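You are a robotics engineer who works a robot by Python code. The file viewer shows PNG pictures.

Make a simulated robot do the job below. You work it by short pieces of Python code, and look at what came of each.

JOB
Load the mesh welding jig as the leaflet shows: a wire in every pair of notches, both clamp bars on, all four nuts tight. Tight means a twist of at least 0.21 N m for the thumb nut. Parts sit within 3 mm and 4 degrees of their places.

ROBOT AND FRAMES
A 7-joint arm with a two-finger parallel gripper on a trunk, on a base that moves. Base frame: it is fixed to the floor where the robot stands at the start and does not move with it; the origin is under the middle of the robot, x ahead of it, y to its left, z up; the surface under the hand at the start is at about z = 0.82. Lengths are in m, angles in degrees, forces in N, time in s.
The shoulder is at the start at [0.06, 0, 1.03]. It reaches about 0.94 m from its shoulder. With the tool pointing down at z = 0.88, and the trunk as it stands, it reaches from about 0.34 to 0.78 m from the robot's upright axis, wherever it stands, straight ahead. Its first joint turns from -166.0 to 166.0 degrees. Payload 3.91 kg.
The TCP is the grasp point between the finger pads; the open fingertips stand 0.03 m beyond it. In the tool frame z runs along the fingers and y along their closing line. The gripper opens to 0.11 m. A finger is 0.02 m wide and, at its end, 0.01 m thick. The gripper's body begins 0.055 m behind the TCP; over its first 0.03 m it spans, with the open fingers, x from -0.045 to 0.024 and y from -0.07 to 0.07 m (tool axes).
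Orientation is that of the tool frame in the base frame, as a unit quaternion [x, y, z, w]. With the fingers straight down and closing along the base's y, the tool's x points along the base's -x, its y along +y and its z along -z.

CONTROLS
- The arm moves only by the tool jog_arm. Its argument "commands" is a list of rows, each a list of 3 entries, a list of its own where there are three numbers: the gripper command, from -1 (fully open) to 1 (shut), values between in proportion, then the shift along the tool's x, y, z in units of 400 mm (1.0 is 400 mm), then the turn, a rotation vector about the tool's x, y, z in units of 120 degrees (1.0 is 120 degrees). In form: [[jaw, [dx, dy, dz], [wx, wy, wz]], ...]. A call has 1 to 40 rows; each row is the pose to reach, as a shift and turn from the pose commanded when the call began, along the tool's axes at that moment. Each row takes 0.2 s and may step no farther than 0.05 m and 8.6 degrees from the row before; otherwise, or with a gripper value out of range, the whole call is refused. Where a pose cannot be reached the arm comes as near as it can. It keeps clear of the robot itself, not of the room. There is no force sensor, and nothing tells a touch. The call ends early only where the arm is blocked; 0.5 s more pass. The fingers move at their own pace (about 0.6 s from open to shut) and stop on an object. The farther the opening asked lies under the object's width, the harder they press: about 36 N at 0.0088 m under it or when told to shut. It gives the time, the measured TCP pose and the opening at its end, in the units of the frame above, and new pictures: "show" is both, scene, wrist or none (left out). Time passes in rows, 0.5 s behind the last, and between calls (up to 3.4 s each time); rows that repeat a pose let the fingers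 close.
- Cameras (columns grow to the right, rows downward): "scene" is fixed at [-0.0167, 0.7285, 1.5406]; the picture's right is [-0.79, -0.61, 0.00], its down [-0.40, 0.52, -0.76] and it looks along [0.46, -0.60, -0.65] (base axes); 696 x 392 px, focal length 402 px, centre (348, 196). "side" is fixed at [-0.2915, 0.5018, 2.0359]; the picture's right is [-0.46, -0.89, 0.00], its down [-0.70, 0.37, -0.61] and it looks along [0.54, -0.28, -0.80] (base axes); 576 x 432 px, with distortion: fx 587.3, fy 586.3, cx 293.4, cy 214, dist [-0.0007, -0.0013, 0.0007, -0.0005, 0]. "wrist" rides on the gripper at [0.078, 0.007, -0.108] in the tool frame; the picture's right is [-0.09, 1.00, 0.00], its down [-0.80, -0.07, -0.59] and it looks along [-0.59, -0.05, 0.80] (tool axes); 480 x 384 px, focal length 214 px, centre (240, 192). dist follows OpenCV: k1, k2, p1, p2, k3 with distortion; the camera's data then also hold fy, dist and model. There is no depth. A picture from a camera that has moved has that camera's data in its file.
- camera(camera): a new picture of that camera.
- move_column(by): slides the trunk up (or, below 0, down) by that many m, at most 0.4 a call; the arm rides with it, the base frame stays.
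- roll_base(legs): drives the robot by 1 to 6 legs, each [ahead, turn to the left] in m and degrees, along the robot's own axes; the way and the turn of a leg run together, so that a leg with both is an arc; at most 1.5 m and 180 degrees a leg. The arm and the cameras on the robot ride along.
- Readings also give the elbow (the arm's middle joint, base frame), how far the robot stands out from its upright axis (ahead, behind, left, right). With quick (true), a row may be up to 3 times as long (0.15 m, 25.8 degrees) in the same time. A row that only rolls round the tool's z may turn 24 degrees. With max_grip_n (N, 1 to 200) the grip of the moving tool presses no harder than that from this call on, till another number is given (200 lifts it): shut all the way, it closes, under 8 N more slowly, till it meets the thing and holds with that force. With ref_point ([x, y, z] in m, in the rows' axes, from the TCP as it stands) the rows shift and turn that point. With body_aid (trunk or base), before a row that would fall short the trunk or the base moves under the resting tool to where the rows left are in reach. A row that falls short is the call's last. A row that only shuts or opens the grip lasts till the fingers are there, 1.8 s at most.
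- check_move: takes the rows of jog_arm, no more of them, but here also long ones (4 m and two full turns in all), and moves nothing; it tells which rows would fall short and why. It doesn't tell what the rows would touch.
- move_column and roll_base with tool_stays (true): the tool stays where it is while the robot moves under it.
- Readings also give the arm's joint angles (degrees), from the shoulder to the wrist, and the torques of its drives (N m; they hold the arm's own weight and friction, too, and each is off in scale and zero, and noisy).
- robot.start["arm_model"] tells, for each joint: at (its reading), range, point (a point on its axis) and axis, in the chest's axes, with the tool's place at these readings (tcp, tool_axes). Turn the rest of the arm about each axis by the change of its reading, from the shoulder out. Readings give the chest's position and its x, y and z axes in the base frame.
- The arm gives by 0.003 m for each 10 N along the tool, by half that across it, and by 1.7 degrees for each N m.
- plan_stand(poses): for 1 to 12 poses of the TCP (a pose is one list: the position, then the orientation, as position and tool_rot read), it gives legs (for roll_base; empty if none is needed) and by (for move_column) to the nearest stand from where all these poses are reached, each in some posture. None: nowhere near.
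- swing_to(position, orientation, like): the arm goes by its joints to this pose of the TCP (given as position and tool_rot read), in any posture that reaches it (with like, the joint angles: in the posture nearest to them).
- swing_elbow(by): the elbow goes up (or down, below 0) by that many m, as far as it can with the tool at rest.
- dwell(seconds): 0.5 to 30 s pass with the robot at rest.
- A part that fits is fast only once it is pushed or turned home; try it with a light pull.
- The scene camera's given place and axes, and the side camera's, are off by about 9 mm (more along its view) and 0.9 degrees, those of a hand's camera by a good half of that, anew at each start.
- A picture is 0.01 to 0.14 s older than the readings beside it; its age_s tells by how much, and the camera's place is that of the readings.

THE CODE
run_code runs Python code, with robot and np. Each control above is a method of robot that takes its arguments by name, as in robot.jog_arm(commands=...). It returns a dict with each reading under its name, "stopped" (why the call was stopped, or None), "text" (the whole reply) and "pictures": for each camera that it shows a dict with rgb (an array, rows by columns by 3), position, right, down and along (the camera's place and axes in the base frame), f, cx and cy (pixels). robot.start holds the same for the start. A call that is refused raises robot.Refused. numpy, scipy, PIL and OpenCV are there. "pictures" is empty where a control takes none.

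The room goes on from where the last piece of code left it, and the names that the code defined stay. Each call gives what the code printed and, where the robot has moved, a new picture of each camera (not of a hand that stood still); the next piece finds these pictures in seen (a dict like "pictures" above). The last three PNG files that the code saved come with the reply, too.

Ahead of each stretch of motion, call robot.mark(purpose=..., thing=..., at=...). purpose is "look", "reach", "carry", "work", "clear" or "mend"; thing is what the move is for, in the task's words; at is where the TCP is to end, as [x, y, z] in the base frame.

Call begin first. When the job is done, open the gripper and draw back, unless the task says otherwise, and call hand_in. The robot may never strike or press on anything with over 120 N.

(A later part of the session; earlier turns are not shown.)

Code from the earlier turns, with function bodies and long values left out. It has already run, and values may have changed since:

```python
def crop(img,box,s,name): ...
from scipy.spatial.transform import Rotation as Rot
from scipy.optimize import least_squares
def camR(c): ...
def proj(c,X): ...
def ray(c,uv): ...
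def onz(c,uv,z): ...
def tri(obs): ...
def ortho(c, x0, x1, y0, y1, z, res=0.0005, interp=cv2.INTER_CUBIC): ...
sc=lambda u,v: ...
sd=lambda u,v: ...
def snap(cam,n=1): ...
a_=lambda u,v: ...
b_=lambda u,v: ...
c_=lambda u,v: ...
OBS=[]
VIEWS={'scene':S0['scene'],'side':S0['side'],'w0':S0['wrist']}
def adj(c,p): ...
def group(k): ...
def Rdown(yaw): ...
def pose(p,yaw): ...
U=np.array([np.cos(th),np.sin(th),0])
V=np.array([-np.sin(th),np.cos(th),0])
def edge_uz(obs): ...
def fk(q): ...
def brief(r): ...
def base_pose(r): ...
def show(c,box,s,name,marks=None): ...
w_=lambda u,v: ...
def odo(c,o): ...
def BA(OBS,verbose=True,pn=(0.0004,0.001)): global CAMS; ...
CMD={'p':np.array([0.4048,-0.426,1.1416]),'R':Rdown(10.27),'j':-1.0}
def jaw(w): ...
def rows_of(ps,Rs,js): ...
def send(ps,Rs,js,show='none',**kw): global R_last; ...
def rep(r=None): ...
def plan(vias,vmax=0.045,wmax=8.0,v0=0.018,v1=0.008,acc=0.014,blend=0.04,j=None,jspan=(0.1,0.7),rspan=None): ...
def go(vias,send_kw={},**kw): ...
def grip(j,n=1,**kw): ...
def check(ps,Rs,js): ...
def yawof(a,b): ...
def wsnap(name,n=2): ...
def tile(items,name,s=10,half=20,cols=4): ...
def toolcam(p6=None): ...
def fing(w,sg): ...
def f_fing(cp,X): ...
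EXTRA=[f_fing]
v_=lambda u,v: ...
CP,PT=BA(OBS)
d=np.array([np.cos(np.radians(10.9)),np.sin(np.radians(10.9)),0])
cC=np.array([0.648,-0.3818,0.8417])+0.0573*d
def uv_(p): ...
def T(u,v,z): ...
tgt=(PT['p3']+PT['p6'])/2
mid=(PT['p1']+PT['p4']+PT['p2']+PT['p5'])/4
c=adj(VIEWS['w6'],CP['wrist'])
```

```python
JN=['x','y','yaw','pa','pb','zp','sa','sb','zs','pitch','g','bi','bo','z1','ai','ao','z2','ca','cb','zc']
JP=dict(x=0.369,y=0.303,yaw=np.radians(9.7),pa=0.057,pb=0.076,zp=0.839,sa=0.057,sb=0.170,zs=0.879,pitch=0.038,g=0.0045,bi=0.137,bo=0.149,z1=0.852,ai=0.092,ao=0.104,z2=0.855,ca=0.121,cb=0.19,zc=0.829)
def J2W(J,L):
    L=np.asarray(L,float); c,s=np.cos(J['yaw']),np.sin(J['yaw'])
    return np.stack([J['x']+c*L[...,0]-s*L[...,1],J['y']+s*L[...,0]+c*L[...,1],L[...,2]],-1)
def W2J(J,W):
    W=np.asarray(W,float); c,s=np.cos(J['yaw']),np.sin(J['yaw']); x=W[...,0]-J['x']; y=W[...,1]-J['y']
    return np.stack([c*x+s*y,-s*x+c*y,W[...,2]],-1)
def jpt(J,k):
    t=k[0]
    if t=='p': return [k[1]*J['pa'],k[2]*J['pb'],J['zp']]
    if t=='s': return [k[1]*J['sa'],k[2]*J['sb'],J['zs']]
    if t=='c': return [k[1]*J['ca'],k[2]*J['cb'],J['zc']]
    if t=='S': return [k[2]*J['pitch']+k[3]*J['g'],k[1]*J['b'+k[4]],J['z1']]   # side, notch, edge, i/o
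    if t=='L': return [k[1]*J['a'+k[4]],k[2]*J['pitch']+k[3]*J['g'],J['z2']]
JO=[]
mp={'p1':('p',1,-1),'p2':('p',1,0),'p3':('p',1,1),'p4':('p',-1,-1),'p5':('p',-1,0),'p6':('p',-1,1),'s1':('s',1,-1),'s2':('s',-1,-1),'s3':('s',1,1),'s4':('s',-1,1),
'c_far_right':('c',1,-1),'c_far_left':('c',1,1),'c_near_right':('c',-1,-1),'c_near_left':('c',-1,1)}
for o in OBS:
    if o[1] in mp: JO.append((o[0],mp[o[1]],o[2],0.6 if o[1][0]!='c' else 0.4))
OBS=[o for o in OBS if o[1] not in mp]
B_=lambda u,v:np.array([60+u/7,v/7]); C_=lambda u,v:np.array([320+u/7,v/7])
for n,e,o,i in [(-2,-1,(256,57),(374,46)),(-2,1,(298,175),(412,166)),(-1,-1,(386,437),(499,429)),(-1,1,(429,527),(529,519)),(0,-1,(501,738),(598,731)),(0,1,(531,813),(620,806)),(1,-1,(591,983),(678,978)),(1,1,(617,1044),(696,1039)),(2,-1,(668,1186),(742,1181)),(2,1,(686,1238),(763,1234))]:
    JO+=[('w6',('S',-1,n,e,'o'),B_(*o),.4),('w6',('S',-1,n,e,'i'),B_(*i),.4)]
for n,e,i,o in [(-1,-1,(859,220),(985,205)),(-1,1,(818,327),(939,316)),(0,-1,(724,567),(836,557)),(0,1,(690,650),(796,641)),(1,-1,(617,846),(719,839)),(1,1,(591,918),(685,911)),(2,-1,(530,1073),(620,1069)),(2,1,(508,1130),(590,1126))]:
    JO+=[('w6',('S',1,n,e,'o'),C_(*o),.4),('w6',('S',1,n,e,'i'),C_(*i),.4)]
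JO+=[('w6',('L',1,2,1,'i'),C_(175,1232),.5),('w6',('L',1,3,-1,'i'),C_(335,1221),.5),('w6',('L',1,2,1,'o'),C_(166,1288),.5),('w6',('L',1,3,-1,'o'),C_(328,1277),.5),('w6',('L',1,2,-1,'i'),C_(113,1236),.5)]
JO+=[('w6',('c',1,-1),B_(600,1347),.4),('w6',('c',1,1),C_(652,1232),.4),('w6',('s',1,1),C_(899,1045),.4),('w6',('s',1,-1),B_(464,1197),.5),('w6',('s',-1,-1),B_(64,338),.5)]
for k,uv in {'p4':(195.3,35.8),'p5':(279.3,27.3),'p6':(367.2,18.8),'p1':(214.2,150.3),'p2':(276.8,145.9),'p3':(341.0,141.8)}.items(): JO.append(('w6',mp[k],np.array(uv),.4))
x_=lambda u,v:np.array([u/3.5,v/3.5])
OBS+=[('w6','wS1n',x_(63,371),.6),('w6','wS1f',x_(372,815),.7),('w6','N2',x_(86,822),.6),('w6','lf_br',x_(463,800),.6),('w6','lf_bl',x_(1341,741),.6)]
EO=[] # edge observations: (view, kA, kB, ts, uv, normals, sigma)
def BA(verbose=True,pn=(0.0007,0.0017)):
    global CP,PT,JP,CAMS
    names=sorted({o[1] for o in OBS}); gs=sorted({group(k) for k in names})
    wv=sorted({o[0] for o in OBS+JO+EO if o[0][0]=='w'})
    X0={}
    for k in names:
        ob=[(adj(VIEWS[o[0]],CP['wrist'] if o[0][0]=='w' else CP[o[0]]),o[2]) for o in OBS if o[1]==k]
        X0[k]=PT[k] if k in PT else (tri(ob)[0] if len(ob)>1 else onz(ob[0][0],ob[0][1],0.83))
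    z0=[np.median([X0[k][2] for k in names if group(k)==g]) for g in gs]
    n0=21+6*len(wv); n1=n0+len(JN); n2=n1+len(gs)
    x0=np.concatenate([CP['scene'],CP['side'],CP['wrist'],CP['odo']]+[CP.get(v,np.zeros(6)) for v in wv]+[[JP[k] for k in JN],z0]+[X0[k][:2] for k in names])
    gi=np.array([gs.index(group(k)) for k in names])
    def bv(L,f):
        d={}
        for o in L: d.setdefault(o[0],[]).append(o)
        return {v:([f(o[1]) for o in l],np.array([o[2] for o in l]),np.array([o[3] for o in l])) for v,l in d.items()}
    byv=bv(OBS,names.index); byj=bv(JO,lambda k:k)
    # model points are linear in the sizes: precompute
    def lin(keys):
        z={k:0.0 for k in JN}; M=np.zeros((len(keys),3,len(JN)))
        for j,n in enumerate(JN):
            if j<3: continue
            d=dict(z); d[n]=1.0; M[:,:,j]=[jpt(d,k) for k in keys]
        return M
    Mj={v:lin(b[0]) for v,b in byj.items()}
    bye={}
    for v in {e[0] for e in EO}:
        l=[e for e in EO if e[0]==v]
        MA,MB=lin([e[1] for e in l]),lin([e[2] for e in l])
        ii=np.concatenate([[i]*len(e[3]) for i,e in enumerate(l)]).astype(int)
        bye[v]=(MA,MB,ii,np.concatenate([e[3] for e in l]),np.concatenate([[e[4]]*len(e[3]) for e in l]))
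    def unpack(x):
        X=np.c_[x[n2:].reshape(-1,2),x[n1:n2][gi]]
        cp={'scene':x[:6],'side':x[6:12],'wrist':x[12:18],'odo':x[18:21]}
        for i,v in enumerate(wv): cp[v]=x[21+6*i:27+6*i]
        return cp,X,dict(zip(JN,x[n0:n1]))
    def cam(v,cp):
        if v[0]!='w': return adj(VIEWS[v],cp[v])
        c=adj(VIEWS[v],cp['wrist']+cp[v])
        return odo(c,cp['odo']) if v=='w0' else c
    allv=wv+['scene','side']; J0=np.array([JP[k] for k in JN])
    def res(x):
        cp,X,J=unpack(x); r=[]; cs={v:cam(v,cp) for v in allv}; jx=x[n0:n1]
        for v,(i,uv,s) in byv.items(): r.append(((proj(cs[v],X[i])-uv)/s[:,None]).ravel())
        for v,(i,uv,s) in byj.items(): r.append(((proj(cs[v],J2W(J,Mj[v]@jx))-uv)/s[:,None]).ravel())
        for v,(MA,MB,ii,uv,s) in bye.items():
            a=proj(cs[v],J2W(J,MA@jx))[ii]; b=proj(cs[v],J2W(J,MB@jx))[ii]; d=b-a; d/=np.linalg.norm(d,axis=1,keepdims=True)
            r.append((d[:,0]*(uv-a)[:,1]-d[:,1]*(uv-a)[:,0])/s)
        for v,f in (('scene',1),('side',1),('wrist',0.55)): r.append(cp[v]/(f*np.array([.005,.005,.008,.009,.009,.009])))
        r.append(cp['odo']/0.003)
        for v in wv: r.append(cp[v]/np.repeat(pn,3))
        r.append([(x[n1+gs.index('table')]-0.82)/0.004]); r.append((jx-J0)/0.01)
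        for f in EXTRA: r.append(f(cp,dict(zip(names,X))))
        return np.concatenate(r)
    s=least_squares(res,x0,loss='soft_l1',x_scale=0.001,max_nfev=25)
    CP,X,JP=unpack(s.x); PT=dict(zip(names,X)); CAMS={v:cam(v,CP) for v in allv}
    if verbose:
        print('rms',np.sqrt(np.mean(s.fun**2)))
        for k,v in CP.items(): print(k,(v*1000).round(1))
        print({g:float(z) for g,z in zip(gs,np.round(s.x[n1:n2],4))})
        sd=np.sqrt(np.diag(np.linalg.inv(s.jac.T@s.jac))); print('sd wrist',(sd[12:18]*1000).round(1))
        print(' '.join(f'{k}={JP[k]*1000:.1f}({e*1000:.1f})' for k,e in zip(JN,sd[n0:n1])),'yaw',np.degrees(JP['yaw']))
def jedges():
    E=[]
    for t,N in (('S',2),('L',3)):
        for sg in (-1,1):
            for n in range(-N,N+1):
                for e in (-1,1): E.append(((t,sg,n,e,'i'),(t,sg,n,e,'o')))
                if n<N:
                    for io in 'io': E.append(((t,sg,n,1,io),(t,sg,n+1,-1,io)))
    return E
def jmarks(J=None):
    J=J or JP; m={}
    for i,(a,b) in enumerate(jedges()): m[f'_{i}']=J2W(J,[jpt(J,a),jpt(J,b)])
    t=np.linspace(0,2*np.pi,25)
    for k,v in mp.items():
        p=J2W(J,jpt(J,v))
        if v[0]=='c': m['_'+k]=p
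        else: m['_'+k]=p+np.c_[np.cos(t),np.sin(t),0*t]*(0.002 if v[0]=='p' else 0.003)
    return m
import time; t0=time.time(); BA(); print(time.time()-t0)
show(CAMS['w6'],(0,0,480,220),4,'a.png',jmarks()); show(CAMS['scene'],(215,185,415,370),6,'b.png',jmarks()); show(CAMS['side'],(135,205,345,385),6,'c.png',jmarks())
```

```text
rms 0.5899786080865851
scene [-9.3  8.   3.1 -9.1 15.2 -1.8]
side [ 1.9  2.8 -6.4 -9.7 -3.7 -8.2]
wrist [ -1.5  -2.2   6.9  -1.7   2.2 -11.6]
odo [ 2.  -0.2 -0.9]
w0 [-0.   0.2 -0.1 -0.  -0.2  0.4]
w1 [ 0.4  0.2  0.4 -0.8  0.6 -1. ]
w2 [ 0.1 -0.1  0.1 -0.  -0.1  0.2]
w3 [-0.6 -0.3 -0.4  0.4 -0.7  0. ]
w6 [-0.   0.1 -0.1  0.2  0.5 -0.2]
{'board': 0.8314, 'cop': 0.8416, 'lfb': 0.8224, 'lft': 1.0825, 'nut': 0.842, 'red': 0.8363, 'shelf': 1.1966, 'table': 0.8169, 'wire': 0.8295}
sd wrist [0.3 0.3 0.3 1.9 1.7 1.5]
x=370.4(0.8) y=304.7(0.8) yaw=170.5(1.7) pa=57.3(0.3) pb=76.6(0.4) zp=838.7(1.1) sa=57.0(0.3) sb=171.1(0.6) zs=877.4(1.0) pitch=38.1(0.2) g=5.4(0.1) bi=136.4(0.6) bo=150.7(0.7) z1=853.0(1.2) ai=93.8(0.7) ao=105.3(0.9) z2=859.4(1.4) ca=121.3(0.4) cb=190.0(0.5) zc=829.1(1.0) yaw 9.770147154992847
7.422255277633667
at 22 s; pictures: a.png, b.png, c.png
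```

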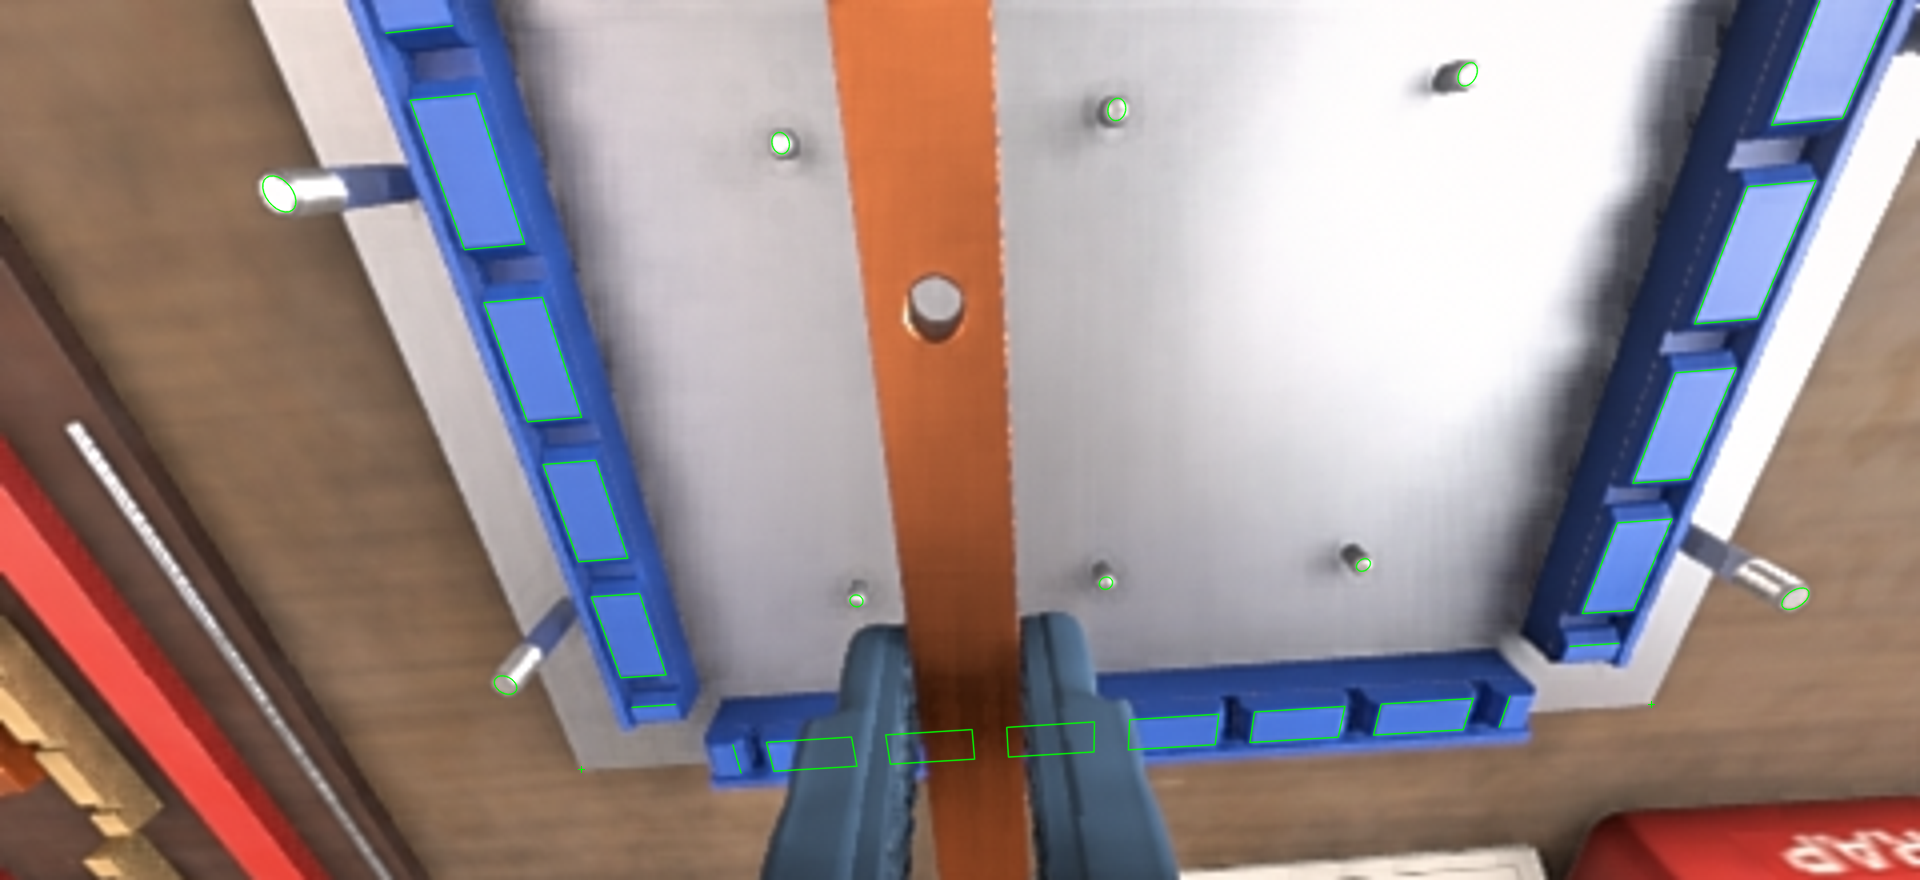

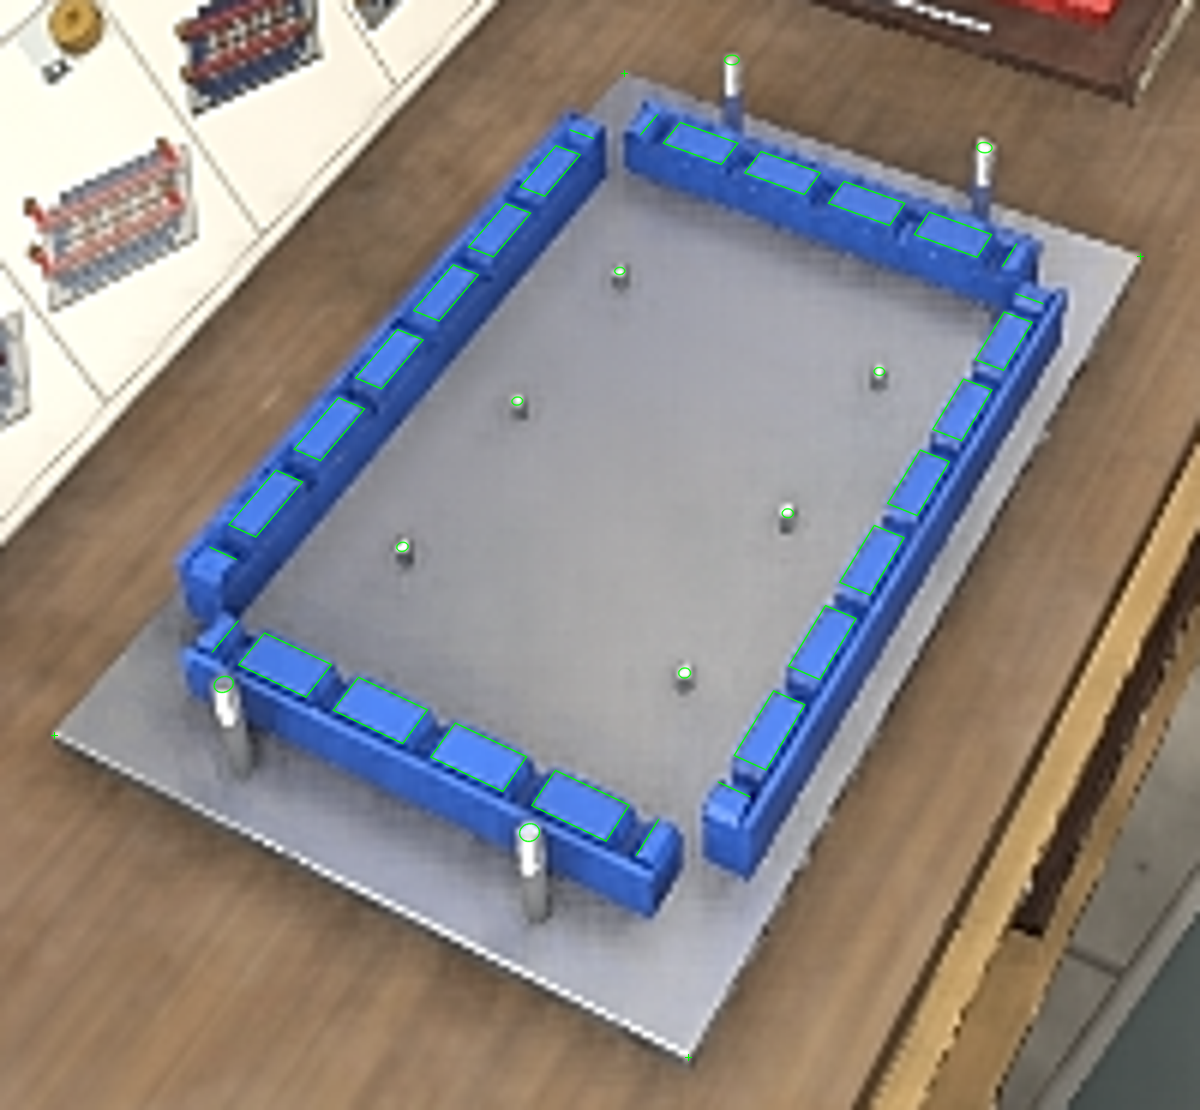

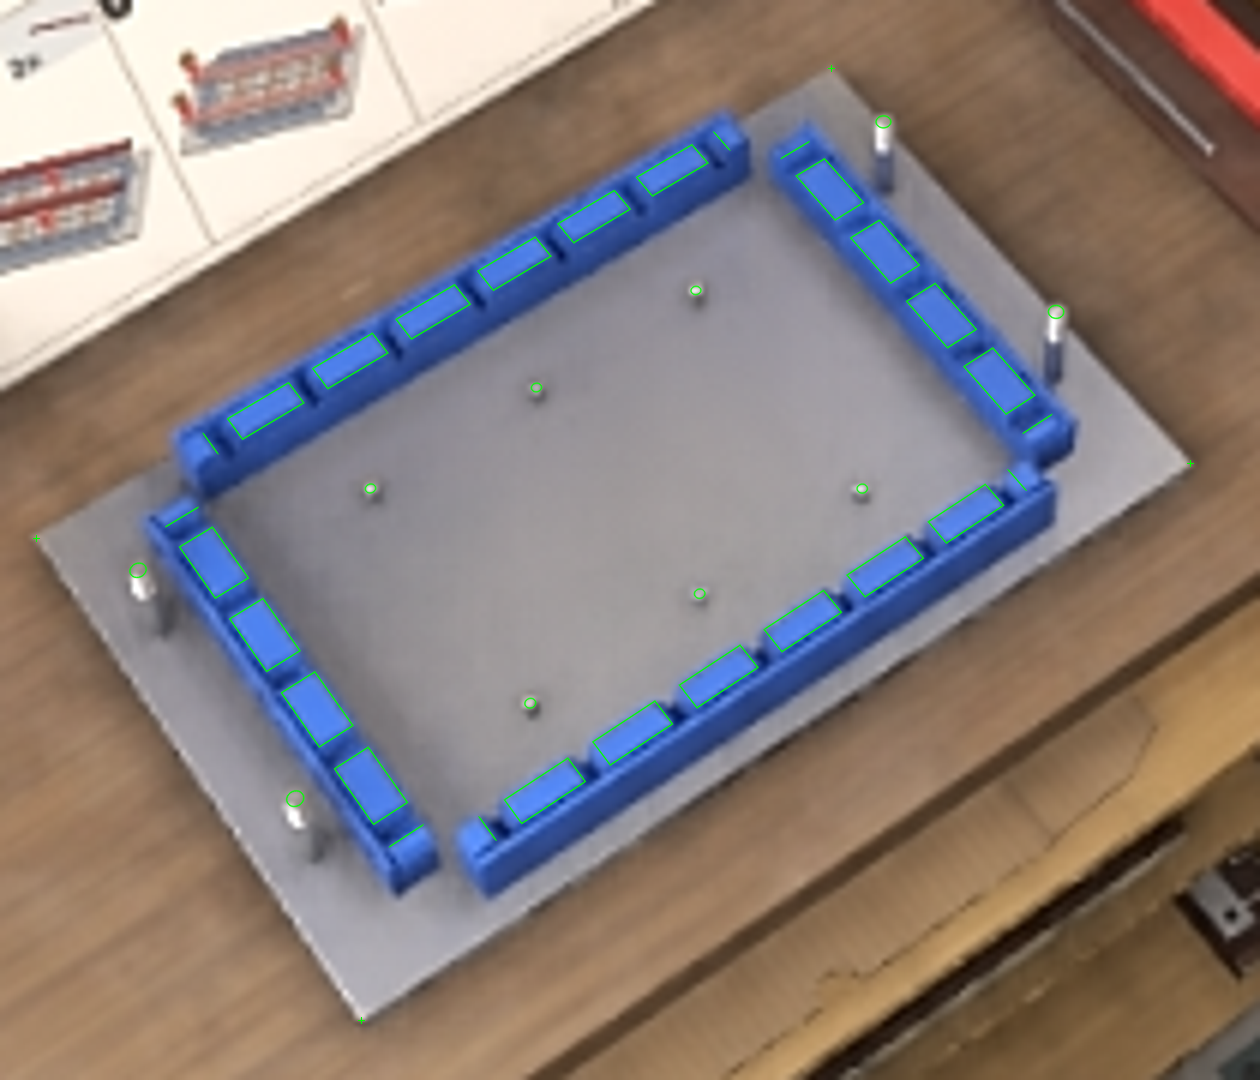

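```python
from scipy.ndimage import map_coordinates, gaussian_filter
def samp(img,uv): return map_coordinates(img,[uv[...,1]-0.5,uv[...,0]-0.5],order=3,mode='nearest')
def peak(g,ts):
    i=int(np.argmax(g))
    if i==0 or i==len(g)-1: return None,0
    a,b,c=g[i-1:i+2]; return ts[i]+(ts[1]-ts[0])*0.5*(a-c)/(a-2*b+c-1e-9),b
def circle_fit(c,X,r,chan=lambda I:I[...,0],sign=1,rng=0.0015,it=3,absg=False):
    """circle on the level plane through X; sign=1: brighter outside"""
    img=chan(c['rgb'].astype(float)); X=np.array(X,float)
    for _ in range(it):
        an=np.linspace(0,2*np.pi,48,endpoint=False); ts=np.linspace(-rng,rng,31); pts_=[]; w=[]
        for a in an:
            d=np.array([np.cos(a),np.sin(a),0]); pr=samp(img,proj(c,X+np.outer(r+ts,d))); g=np.gradient(pr)*sign
            t,b=peak(np.abs(g) if absg else g,ts)
            if t is not None and b>0.5: pts_.append((X+(r+t)*d)[:2])
        pts_=np.array(pts_)
        s=least_squares(lambda x:(np.linalg.norm(pts_-x[:2],axis=1)-x[2])/0.00015,[X[0],X[1],r],loss='cauchy',x_scale=1e-3)
        X[:2]=s.x[:2]; r=s.x[2]; rng=max(rng*0.7,0.0008)
    return X,r,np.median(np.abs(s.fun))*0.15
def tc(view):
    c=toolcam(); c['rgb']=VIEWS[view]['rgb']; return c
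def circ(X,r): t=np.linspace(0,2*np.pi,33); return np.array(X)+r*np.c_[np.cos(t),np.sin(t),0*t]
for v in ('w5','w6'):
    c=tc(v)
    for z in (0.021,0.023):
        n=circle_fit(c,onz(c,np.array([233.8,77]),z),0.0035); f=circle_fit(c,onz(c,np.array([247,231.]),z),0.0035)
        print(v,z,n,f,np.linalg.norm(n[0]-f[0]))
tile([(c,proj(c,n[0]),[proj(c,circ(n[0],n[1]))]),(c,proj(c,f[0]),[proj(c,circ(f[0],f[1]))])],'a.png',s=20,half=14,cols=2)
def find_edges(view,c,rng=2.0,sig=0.5):
    I=c['rgb'].astype(float); img=I[...,1]+0.5*I[...,2]; out=[]
    blue=(I[...,2]-I[...,0]>70)&(I[...,2]>150)&(I[...,2]>1.25*I[...,1])
    H,Wd=img.shape
    for ka,kb in jedges():
        A,B=np.array(jpt(JP,ka)),np.array(jpt(JP,kb)); t=ka[0]
        if ka[4]!=kb[4]: ins=np.array([ka[3],0,0]) if t=='S' else np.array([0,ka[3],0])
        else: ins=(np.array([0,1,0]) if t=='S' else np.array([1,0,0]))*ka[1]*(1 if ka[4]=='i' else -1)
        a,b=proj(c,J2W(JP,A)),proj(c,J2W(JP,B)); L=np.linalg.norm(b-a)
        if L<4 or L>300 or ((J2W(JP,A)-c['position'])@c['along'])<0.03: continue
        d=(b-a)/L; nn=np.array([-d[1],d[0]])
        if nn@(proj(c,J2W(JP,A+0.001*ins))-a)<0: nn=-nn
        got=[]
        for s in np.linspace(0.2,0.8,int(np.clip(L/5,2,5))):
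            p=a+(b-a)*s; q=p+nn*(rng+0.3)
            if not(4<p[0]<Wd-4 and 4<p[1]<H-4 and 0<q[0]<Wd and 0<q[1]<H) or not blue[int(q[1]),int(q[0])]: continue
            ts=np.linspace(-rng,rng,21); uv=p+ts[:,None]*nn
            pr=np.mean([samp(img,uv+d*o) for o in(-1,0,1)],0); tt,g=peak(np.gradient(pr,ts),ts)
            e=p+nn*(tt or 0)-nn*1.5
            if tt is not None and g>12 and I[int(e[1]),int(e[0]),2]>1.3*I[int(e[1]),int(e[0]),0]: got.append(p+nn*tt)
        if len(got)>=2: out.append((view,ka,kb,np.array(got),sig))
    return out
EO=find_edges('w6',CAMS['w6'])+find_edges('scene',CAMS['scene'],1.3,0.8)+find_edges('side',CAMS['side'],1.3,0.8); print(len(EO))
BA()
```

```text
w5 0.021 (array([0.0585, 0.    , 0.021 ]), np.float64(0.003668816510405303), np.float64(0.045440443436245294)) (array([-0.0549,  0.0003,  0.021 ]), np.float64(0.0031968078084299387), np.float64(0.08053106890463049)) 0.11334940816678186
w5 0.023 (array([ 0.0582, -0.0001,  0.023 ]), np.float64(0.0037287018060086926), np.float64(0.04584398941923671)) (array([-0.057 ,  0.0003,  0.023 ]), np.float64(0.0032486640203517854), np.float64(0.0814176397713074)) 0.11519257755017333
w6 0.021 (array([0.0587, 0.0001, 0.021 ]), np.float64(0.0038505702149184196), np.float64(0.11684376407728209)) (array([-0.0548,  0.0003,  0.021 ]), np.float64(0.0031568111277908953), np.float64(0.0541217328382164)) 0.11347561145160594
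w6 0.023 (array([0.0584, 0.    , 0.023 ]), np.float64(0.003912956047681068), np.float64(0.11878582440183214)) (array([-0.0569,  0.0003,  0.023 ]), np.float64(0.0032080105681752485), np.float64(0.05493493670938885)) 0.11532152960685131
185
rms 0.5298542637641044
scene [-10.4   8.5   3.4  -8.9  16.1  -2.7]
side [  0.5   2.1  -6.6 -10.4  -2.8  -9.1]
wrist [ -1.5  -2.2   6.9  -1.5   2.4 -11.5]
odo [ 2.  -0.3 -0.7]
w0 [-0.   0.2 -0.2 -0.  -0.3  0.3]
w1 [ 0.4  0.2  0.5 -0.8  0.6 -1.2]
w2 [ 0.1 -0.1  0.2  0.  -0.   0. ]
w3 [-0.6 -0.3 -0.4  0.4 -0.6  0. ]
w6 [-0.   0.  -0.2  0.3  0.5  0.3]
{'board': 0.8313, 'cop': 0.8415, 'lfb': 0.8222, 'lft': 1.082, 'nut': 0.8419, 'red': 0.8361, 'shelf': 1.1961, 'table': 0.8171, 'wire': 0.8295}
sd wrist [0.3 0.3 0.3 1.7 1.6 1.5]
x=370.4(0.8) y=304.8(0.8) yaw=170.1(1.5) pa=57.4(0.2) pb=76.7(0.3) zp=838.4(1.0) sa=57.1(0.3) sb=171.2(0.6) zs=877.3(1.0) pitch=38.1(0.1) g=5.5(0.0) bi=136.4(0.4) bo=151.1(0.4) z1=852.8(0.9) ai=94.1(0.3) ao=105.6(0.3) z2=859.4(0.9) ca=121.3(0.4) cb=190.0(0.5) zc=829.0(1.0) yaw 9.747514677897714
at 22 s; pictures: a.png
```

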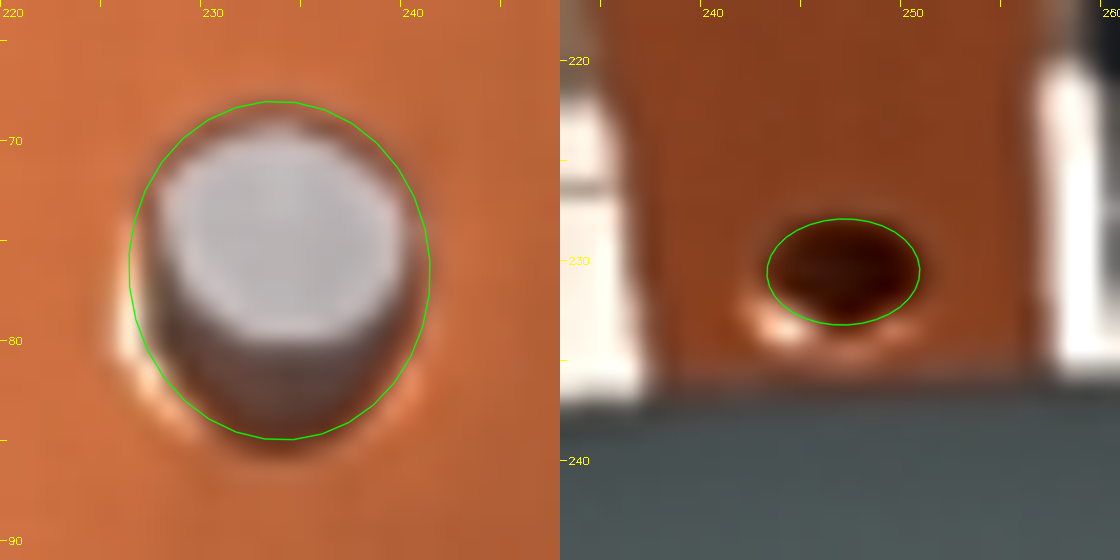

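```python
def toolpose(c):
    t=toolcam(); R=camR(c).T@camR(t); return c['position']-R@t['position'],Rot.from_matrix(R)
def locate(view,pn=(0.0007,0.0015),extra=None):
    c0=adj(VIEWS[view],CP['wrist']); c=c0; p=np.zeros(6)
    for rng in (3.0,2.0):
        E=find_edges(view,c,rng)
        if len(E)<3: print('few edges',len(E)); return c0,[]
        A=J2W(JP,[jpt(JP,e[1]) for e in E]); B=J2W(JP,[jpt(JP,e[2]) for e in E]); ii=np.concatenate([[i]*len(e[3]) for i,e in enumerate(E)]); uv=np.concatenate([e[3] for e in E])
        def res(p):
            cc=adj(VIEWS[view],CP['wrist']+p); a=proj(cc,A)[ii]; b=proj(cc,B)[ii]; d=b-a; d/=np.linalg.norm(d,axis=1,keepdims=True)
            r=[(d[:,0]*(uv-a)[:,1]-d[:,1]*(uv-a)[:,0])/0.5,p/np.repeat(pn,3)]
            for X,u,s in (extra or []): r.append((proj(cc,X)-u)/s)
            return np.concatenate(r)
        s=least_squares(res,p,loss='cauchy',x_scale=1e-3); p=s.x; c=adj(VIEWS[view],CP['wrist']+p)
    print(view,'edges',len(E),'med px',round(float(np.median(np.abs(s.fun))*0.5),2),'corr',(p*1000).round(1))
    return c,E
def offs(c):
    p,R=toolpose(c); cp_,cR=c['cmd']
    e=p-cp_; er=R*cR.inv()
    print('true-cmd mm',(e*1000).round(1),'deg',np.degrees(er.as_rotvec()).round(2),'| in jig',W2J(JP,p).round(4),'yaw-jig',round(yawof(p,p-R.apply([1,0,0]))-np.degrees(JP['yaw']),2))
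    return e,er
for v in ('w2','w3','w6'): e,er=offs(CAMS[v])
JY=np.degrees(JP['yaw'])
g=J2W(JP,[0.0013,0.0765,0.8835])
go([(g-e+[0,0,0.05],er.inv()*Rdown(JY)),(g-e,None)])
wsnap('w7',3); c,E=locate('w7'); e,er=offs(c)
m=jmarks(); p,R=toolpose(c)
m['_hn']=circ(p+R.apply([0.0584,0,0.022]),0.0036); m['_hb']=circ(p+R.apply([0.0584,0,0.037]),0.0035)
show(c,(0,0,480,250),4,'a.png',m)
```

```text
true-cmd mm [-0.3  1.3 -0.7] deg [-0.  0. -0.] | in jig [ 0.125  -0.7239  0.924 ] yaw-jig 0.43
true-cmd mm [1.5 1.4 1.6] deg [-0.02 -0.06 -0.04] | in jig [ 0.1315 -0.7241  0.8671] yaw-jig 0.96
true-cmd mm [ 0.6  1.8 -0.2] deg [-0.23 -0.02 -0.12] | in jig [ 0.0201 -0.0393  0.9798] yaw-jig -0.17
t 24.0 cmd [0.3581 0.3786 0.8837] err mm [ 1.1  1.2 -1.9] deg [-0.02  0.23 -0.35] w 0.0178 q [-64.8, 45.4, -15.5, 83.8, 14.1, 52.7, 45.7] tau [0.59, -25.08, -2.38, -7.12, -0.07, -0.01, -0.09] chest z 1.03
w7 cam in cmd tool [  78.3    7.3 -107. ] [0.24 0.25 0.34]
w7 edges 20 med px 0.19 corr [ 1.7  0.2 -0.1  0.2  0.7  0.9]
true-cmd mm [-0.1  1.6 -1.9] deg [-0.22  0.22 -0.35] | in jig [0.0006 0.0764 0.8818] yaw-jig -0.23
at 24 s; pictures: scene, wrist, side, a.png
```

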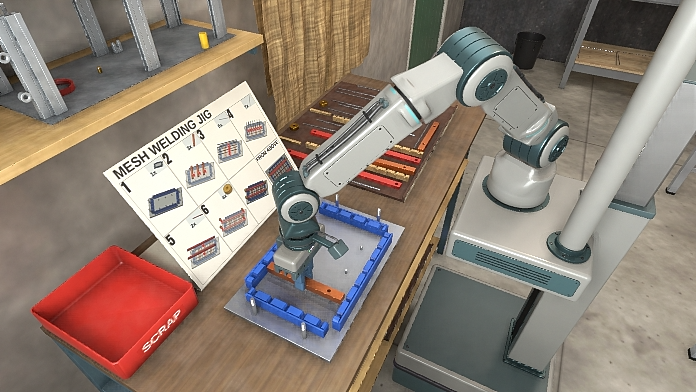

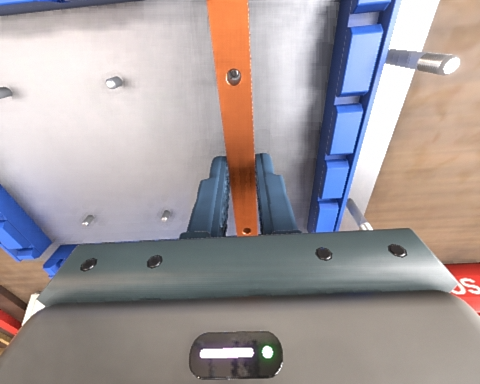

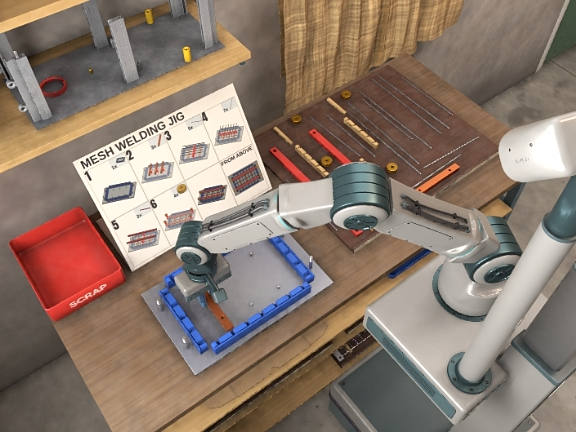

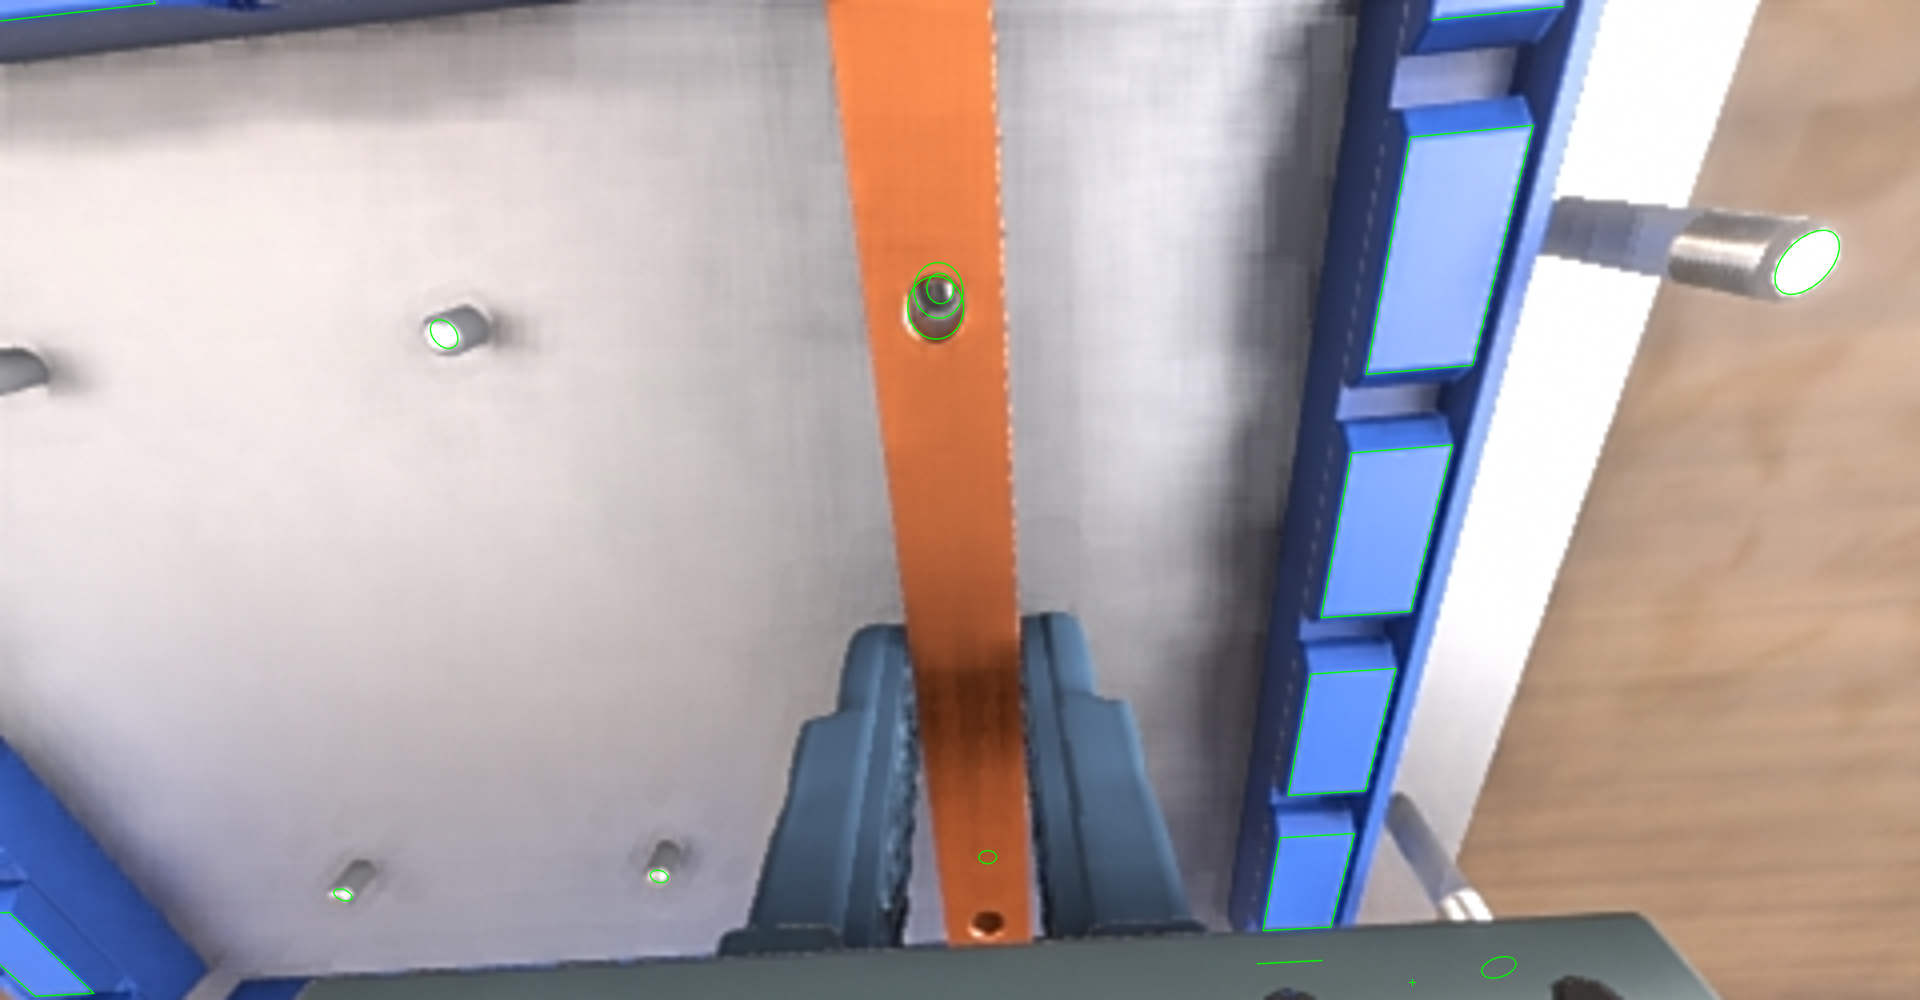

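```python
y_=lambda u,v:np.array([u/4,v/4])
EO+=E
JO+=[('w7',mp['p5'],y_(442,335),.4),('w7',mp['p2'],y_(660,876),.4),('w7',mp['p1'],y_(341,895),.4),('w7',mp['s4'],y_(1806,262),.4)]
BA(); e,er=offs(CAMS['w7'])
JY=np.degrees(JP['yaw'])
g=J2W(JP,[0.0013,JP['pb'],JP['zc']+0.037]); gc=g-e; gc[2]=g[2]+0.0003
go([(np.r_[gc[:2],CMD['p'][2]-0.004],er.inv()*Rdown(JY-0.15),0.002),(gc,None)],v0=0.005,v1=0.004,vmax=0.008,wmax=4)
wsnap('w8',2); c,E=locate('w8'); e,er=offs(c)
show(c,(0,0,480,250),4,'a.png',jmarks())
```

```text
rms 0.5277216107489211
scene [-9.9  8.3  5.1 -8.6 16.1 -2.9]
side [  0.5   2.1  -4.6 -10.3  -2.4  -9.5]
wrist [ -1.6  -2.2   6.9  -1.3   2.9 -11.4]
odo [ 2.2 -0.5 -0.7]
w0 [-0.   0.2 -0.1  0.  -0.4  0.1]
w1 [ 0.3  0.2  0.6 -0.9  0.4 -1.4]
w2 [ 0.1 -0.1  0.1  0.1 -0.  -0.1]
w3 [-0.6 -0.3 -0.5  0.4 -0.6 -0. ]
w6 [-0.7 -0.1 -0.1  0.2  0.1 -0. ]
w7 [ 0.7  0.2 -0.1  0.1  0.9  0.7]
{'board': 0.8316, 'cop': 0.8418, 'lfb': 0.8225, 'lft': 1.0819, 'nut': 0.8421, 'red': 0.8364, 'shelf': 1.1958, 'table': 0.8173, 'wire': 0.8297}
sd wrist [0.2 0.3 0.3 1.5 1.3 1.3]
x=370.3(0.6) y=304.0(0.8) yaw=170.4(1.3) pa=57.2(0.2) pb=76.6(0.3) zp=838.8(0.8) sa=57.1(0.2) sb=171.0(0.5) zs=877.3(0.8) pitch=38.1(0.1) g=5.5(0.0) bi=136.2(0.3) bo=151.0(0.4) z1=853.0(0.7) ai=93.9(0.3) ao=105.4(0.3) z2=859.8(0.7) ca=121.1(0.4) cb=189.7(0.5) zc=829.3(0.8) yaw 9.7638471308181
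true-cmd mm [-0.1  0.7 -1.9] deg [-0.22  0.22 -0.34] | in jig [0.0007 0.0762 0.8818] yaw-jig -0.23
t 24.8 cmd [0.3586 0.3791 0.8666] err mm [0.2 1.  1.4] deg [0.01 0.23 0.15] w 0.0179 q [-64.5, 46.7, -15.1, 84.2, 14.2, 50.7, 45.1] tau [1.23, -22.68, -2.11, -6.56, -0.12, -0.09, -0.21] chest z 1.03
w8 cam in cmd tool [  76.3    6.5 -110.4] [ 0.03  0.22 -0.06]
w8 edges 17 med px 0.11 corr [ 0.1 -1.7  0.1  0.9  0.   0.1]
true-cmd mm [0.5 0.3 0.2] deg [-0.06  0.26  0.06] | in jig [0.0018 0.0762 0.8668] yaw-jig 0.24
at 25 s; pictures: scene, wrist, side, a.png
```

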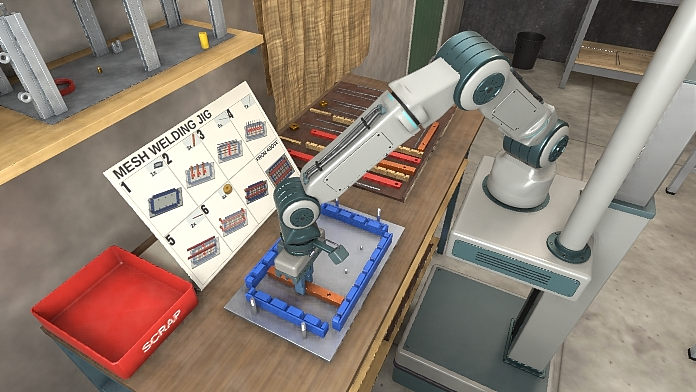

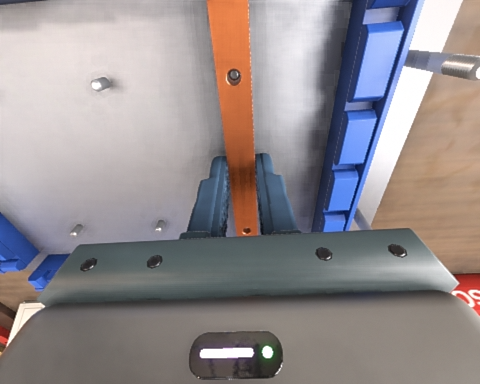

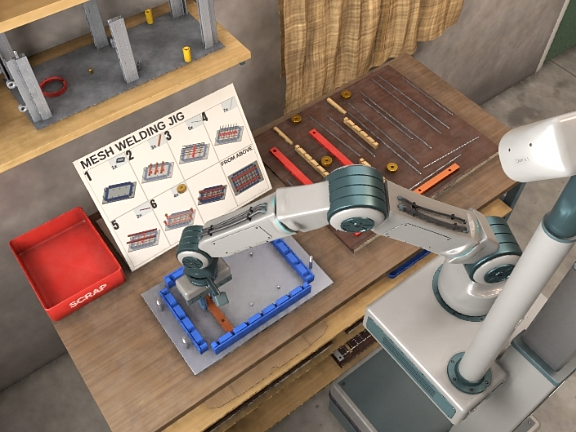

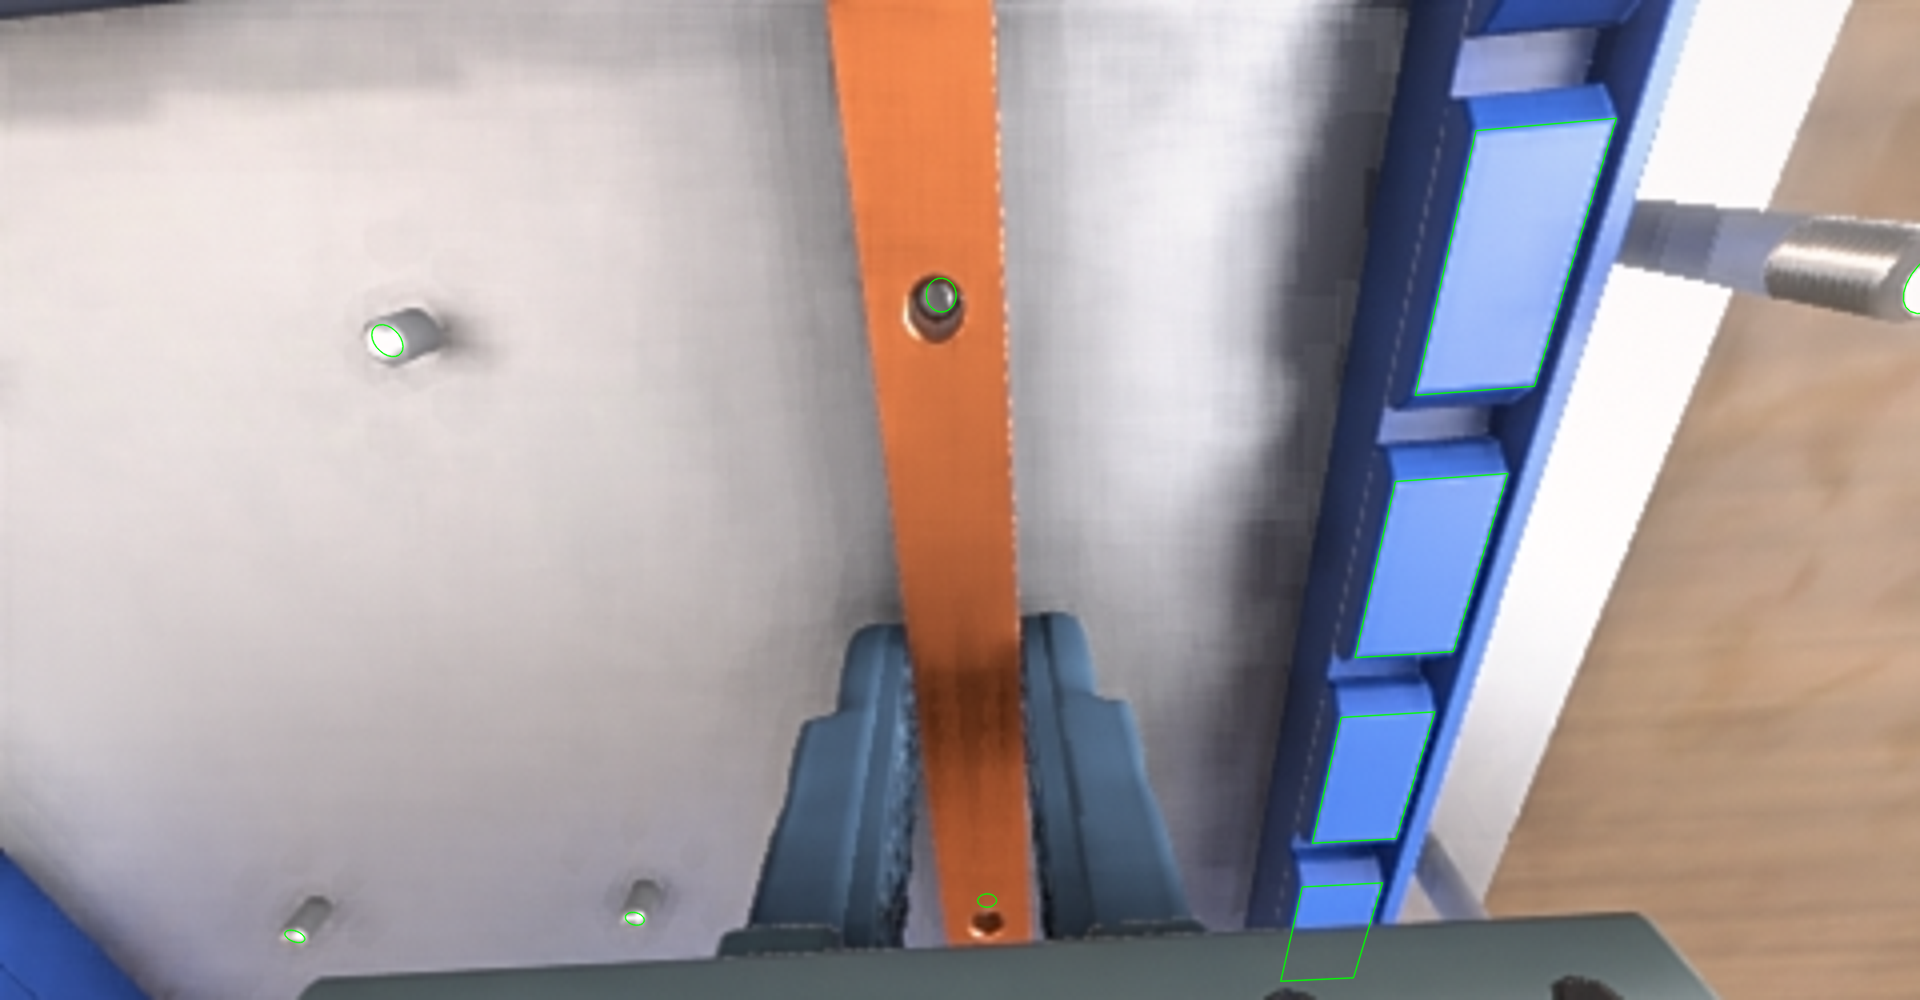

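```python
EO+=E
cA=(PT['CAn']+PT['CAf'])/2; yA=yawof(PT['CAn'],PT['CAf']); print(cA,yA)
OFF=np.array([0.0003,0.001,0])
robot.mark(purpose='clear',thing='copper bar 1',at=(CMD['p']+[0,0,0.06]).tolist())
grip(jaw(0.029))
robot.mark(purpose='reach',thing='copper bar 2',at=[cA[0],cA[1],0.862])
h=np.array([cA[0],cA[1],0.905])-OFF
go([(CMD['p']+[0,0,0.085],None,0.04),(h+[0,0,0.045],Rdown(yA),0.04),(h,None)])
c=wsnap('w9',2)
show(c,(0,0,480,250),4,'a.png',PT)
sd=adj(snap('side',2),CP['side']); show(sd,(135,205,345,385),5,'b.png',{'a':circ(J2W(JP,[0.057,0.0765,0.8443]),0.0035),'b':circ(J2W(JP,[-0.057,0.0765,0.8443]),0.0035)})
```

```text
[ 0.4582 -0.0865  0.8418] 12.881751190315619
t 25.3 cmd [0.3586 0.3791 0.8666] err mm [ 1.6  0.4 -0.5] deg [0.01 0.23 0.15] w 0.0284 q [-64.5, 46.8, -15.1, 84.1, 14.3, 50.6, 45.1] tau [0.58, -22.56, -1.93, -5.83, -0.08, -0.17, -0.1] chest z 1.03
t 28.7 cmd [ 0.4579 -0.0875  0.905 ] err mm [-0.3  0.9 -0.1] deg [-0.11 -0.01  0.09] w 0.0284 q [-26.9, 17.2, -28.7, 132.5, 14.9, 33.2, -15.8] tau [0.44, -11.95, -1.41, -4.27, -0.19, -0.11, -0.07] chest z 1.03
w9 cam in cmd tool [  78.2    8.  -108. ] [0.19 0.11 0.03]
at 29 s; pictures: scene, wrist, side, a.png, b.png
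```

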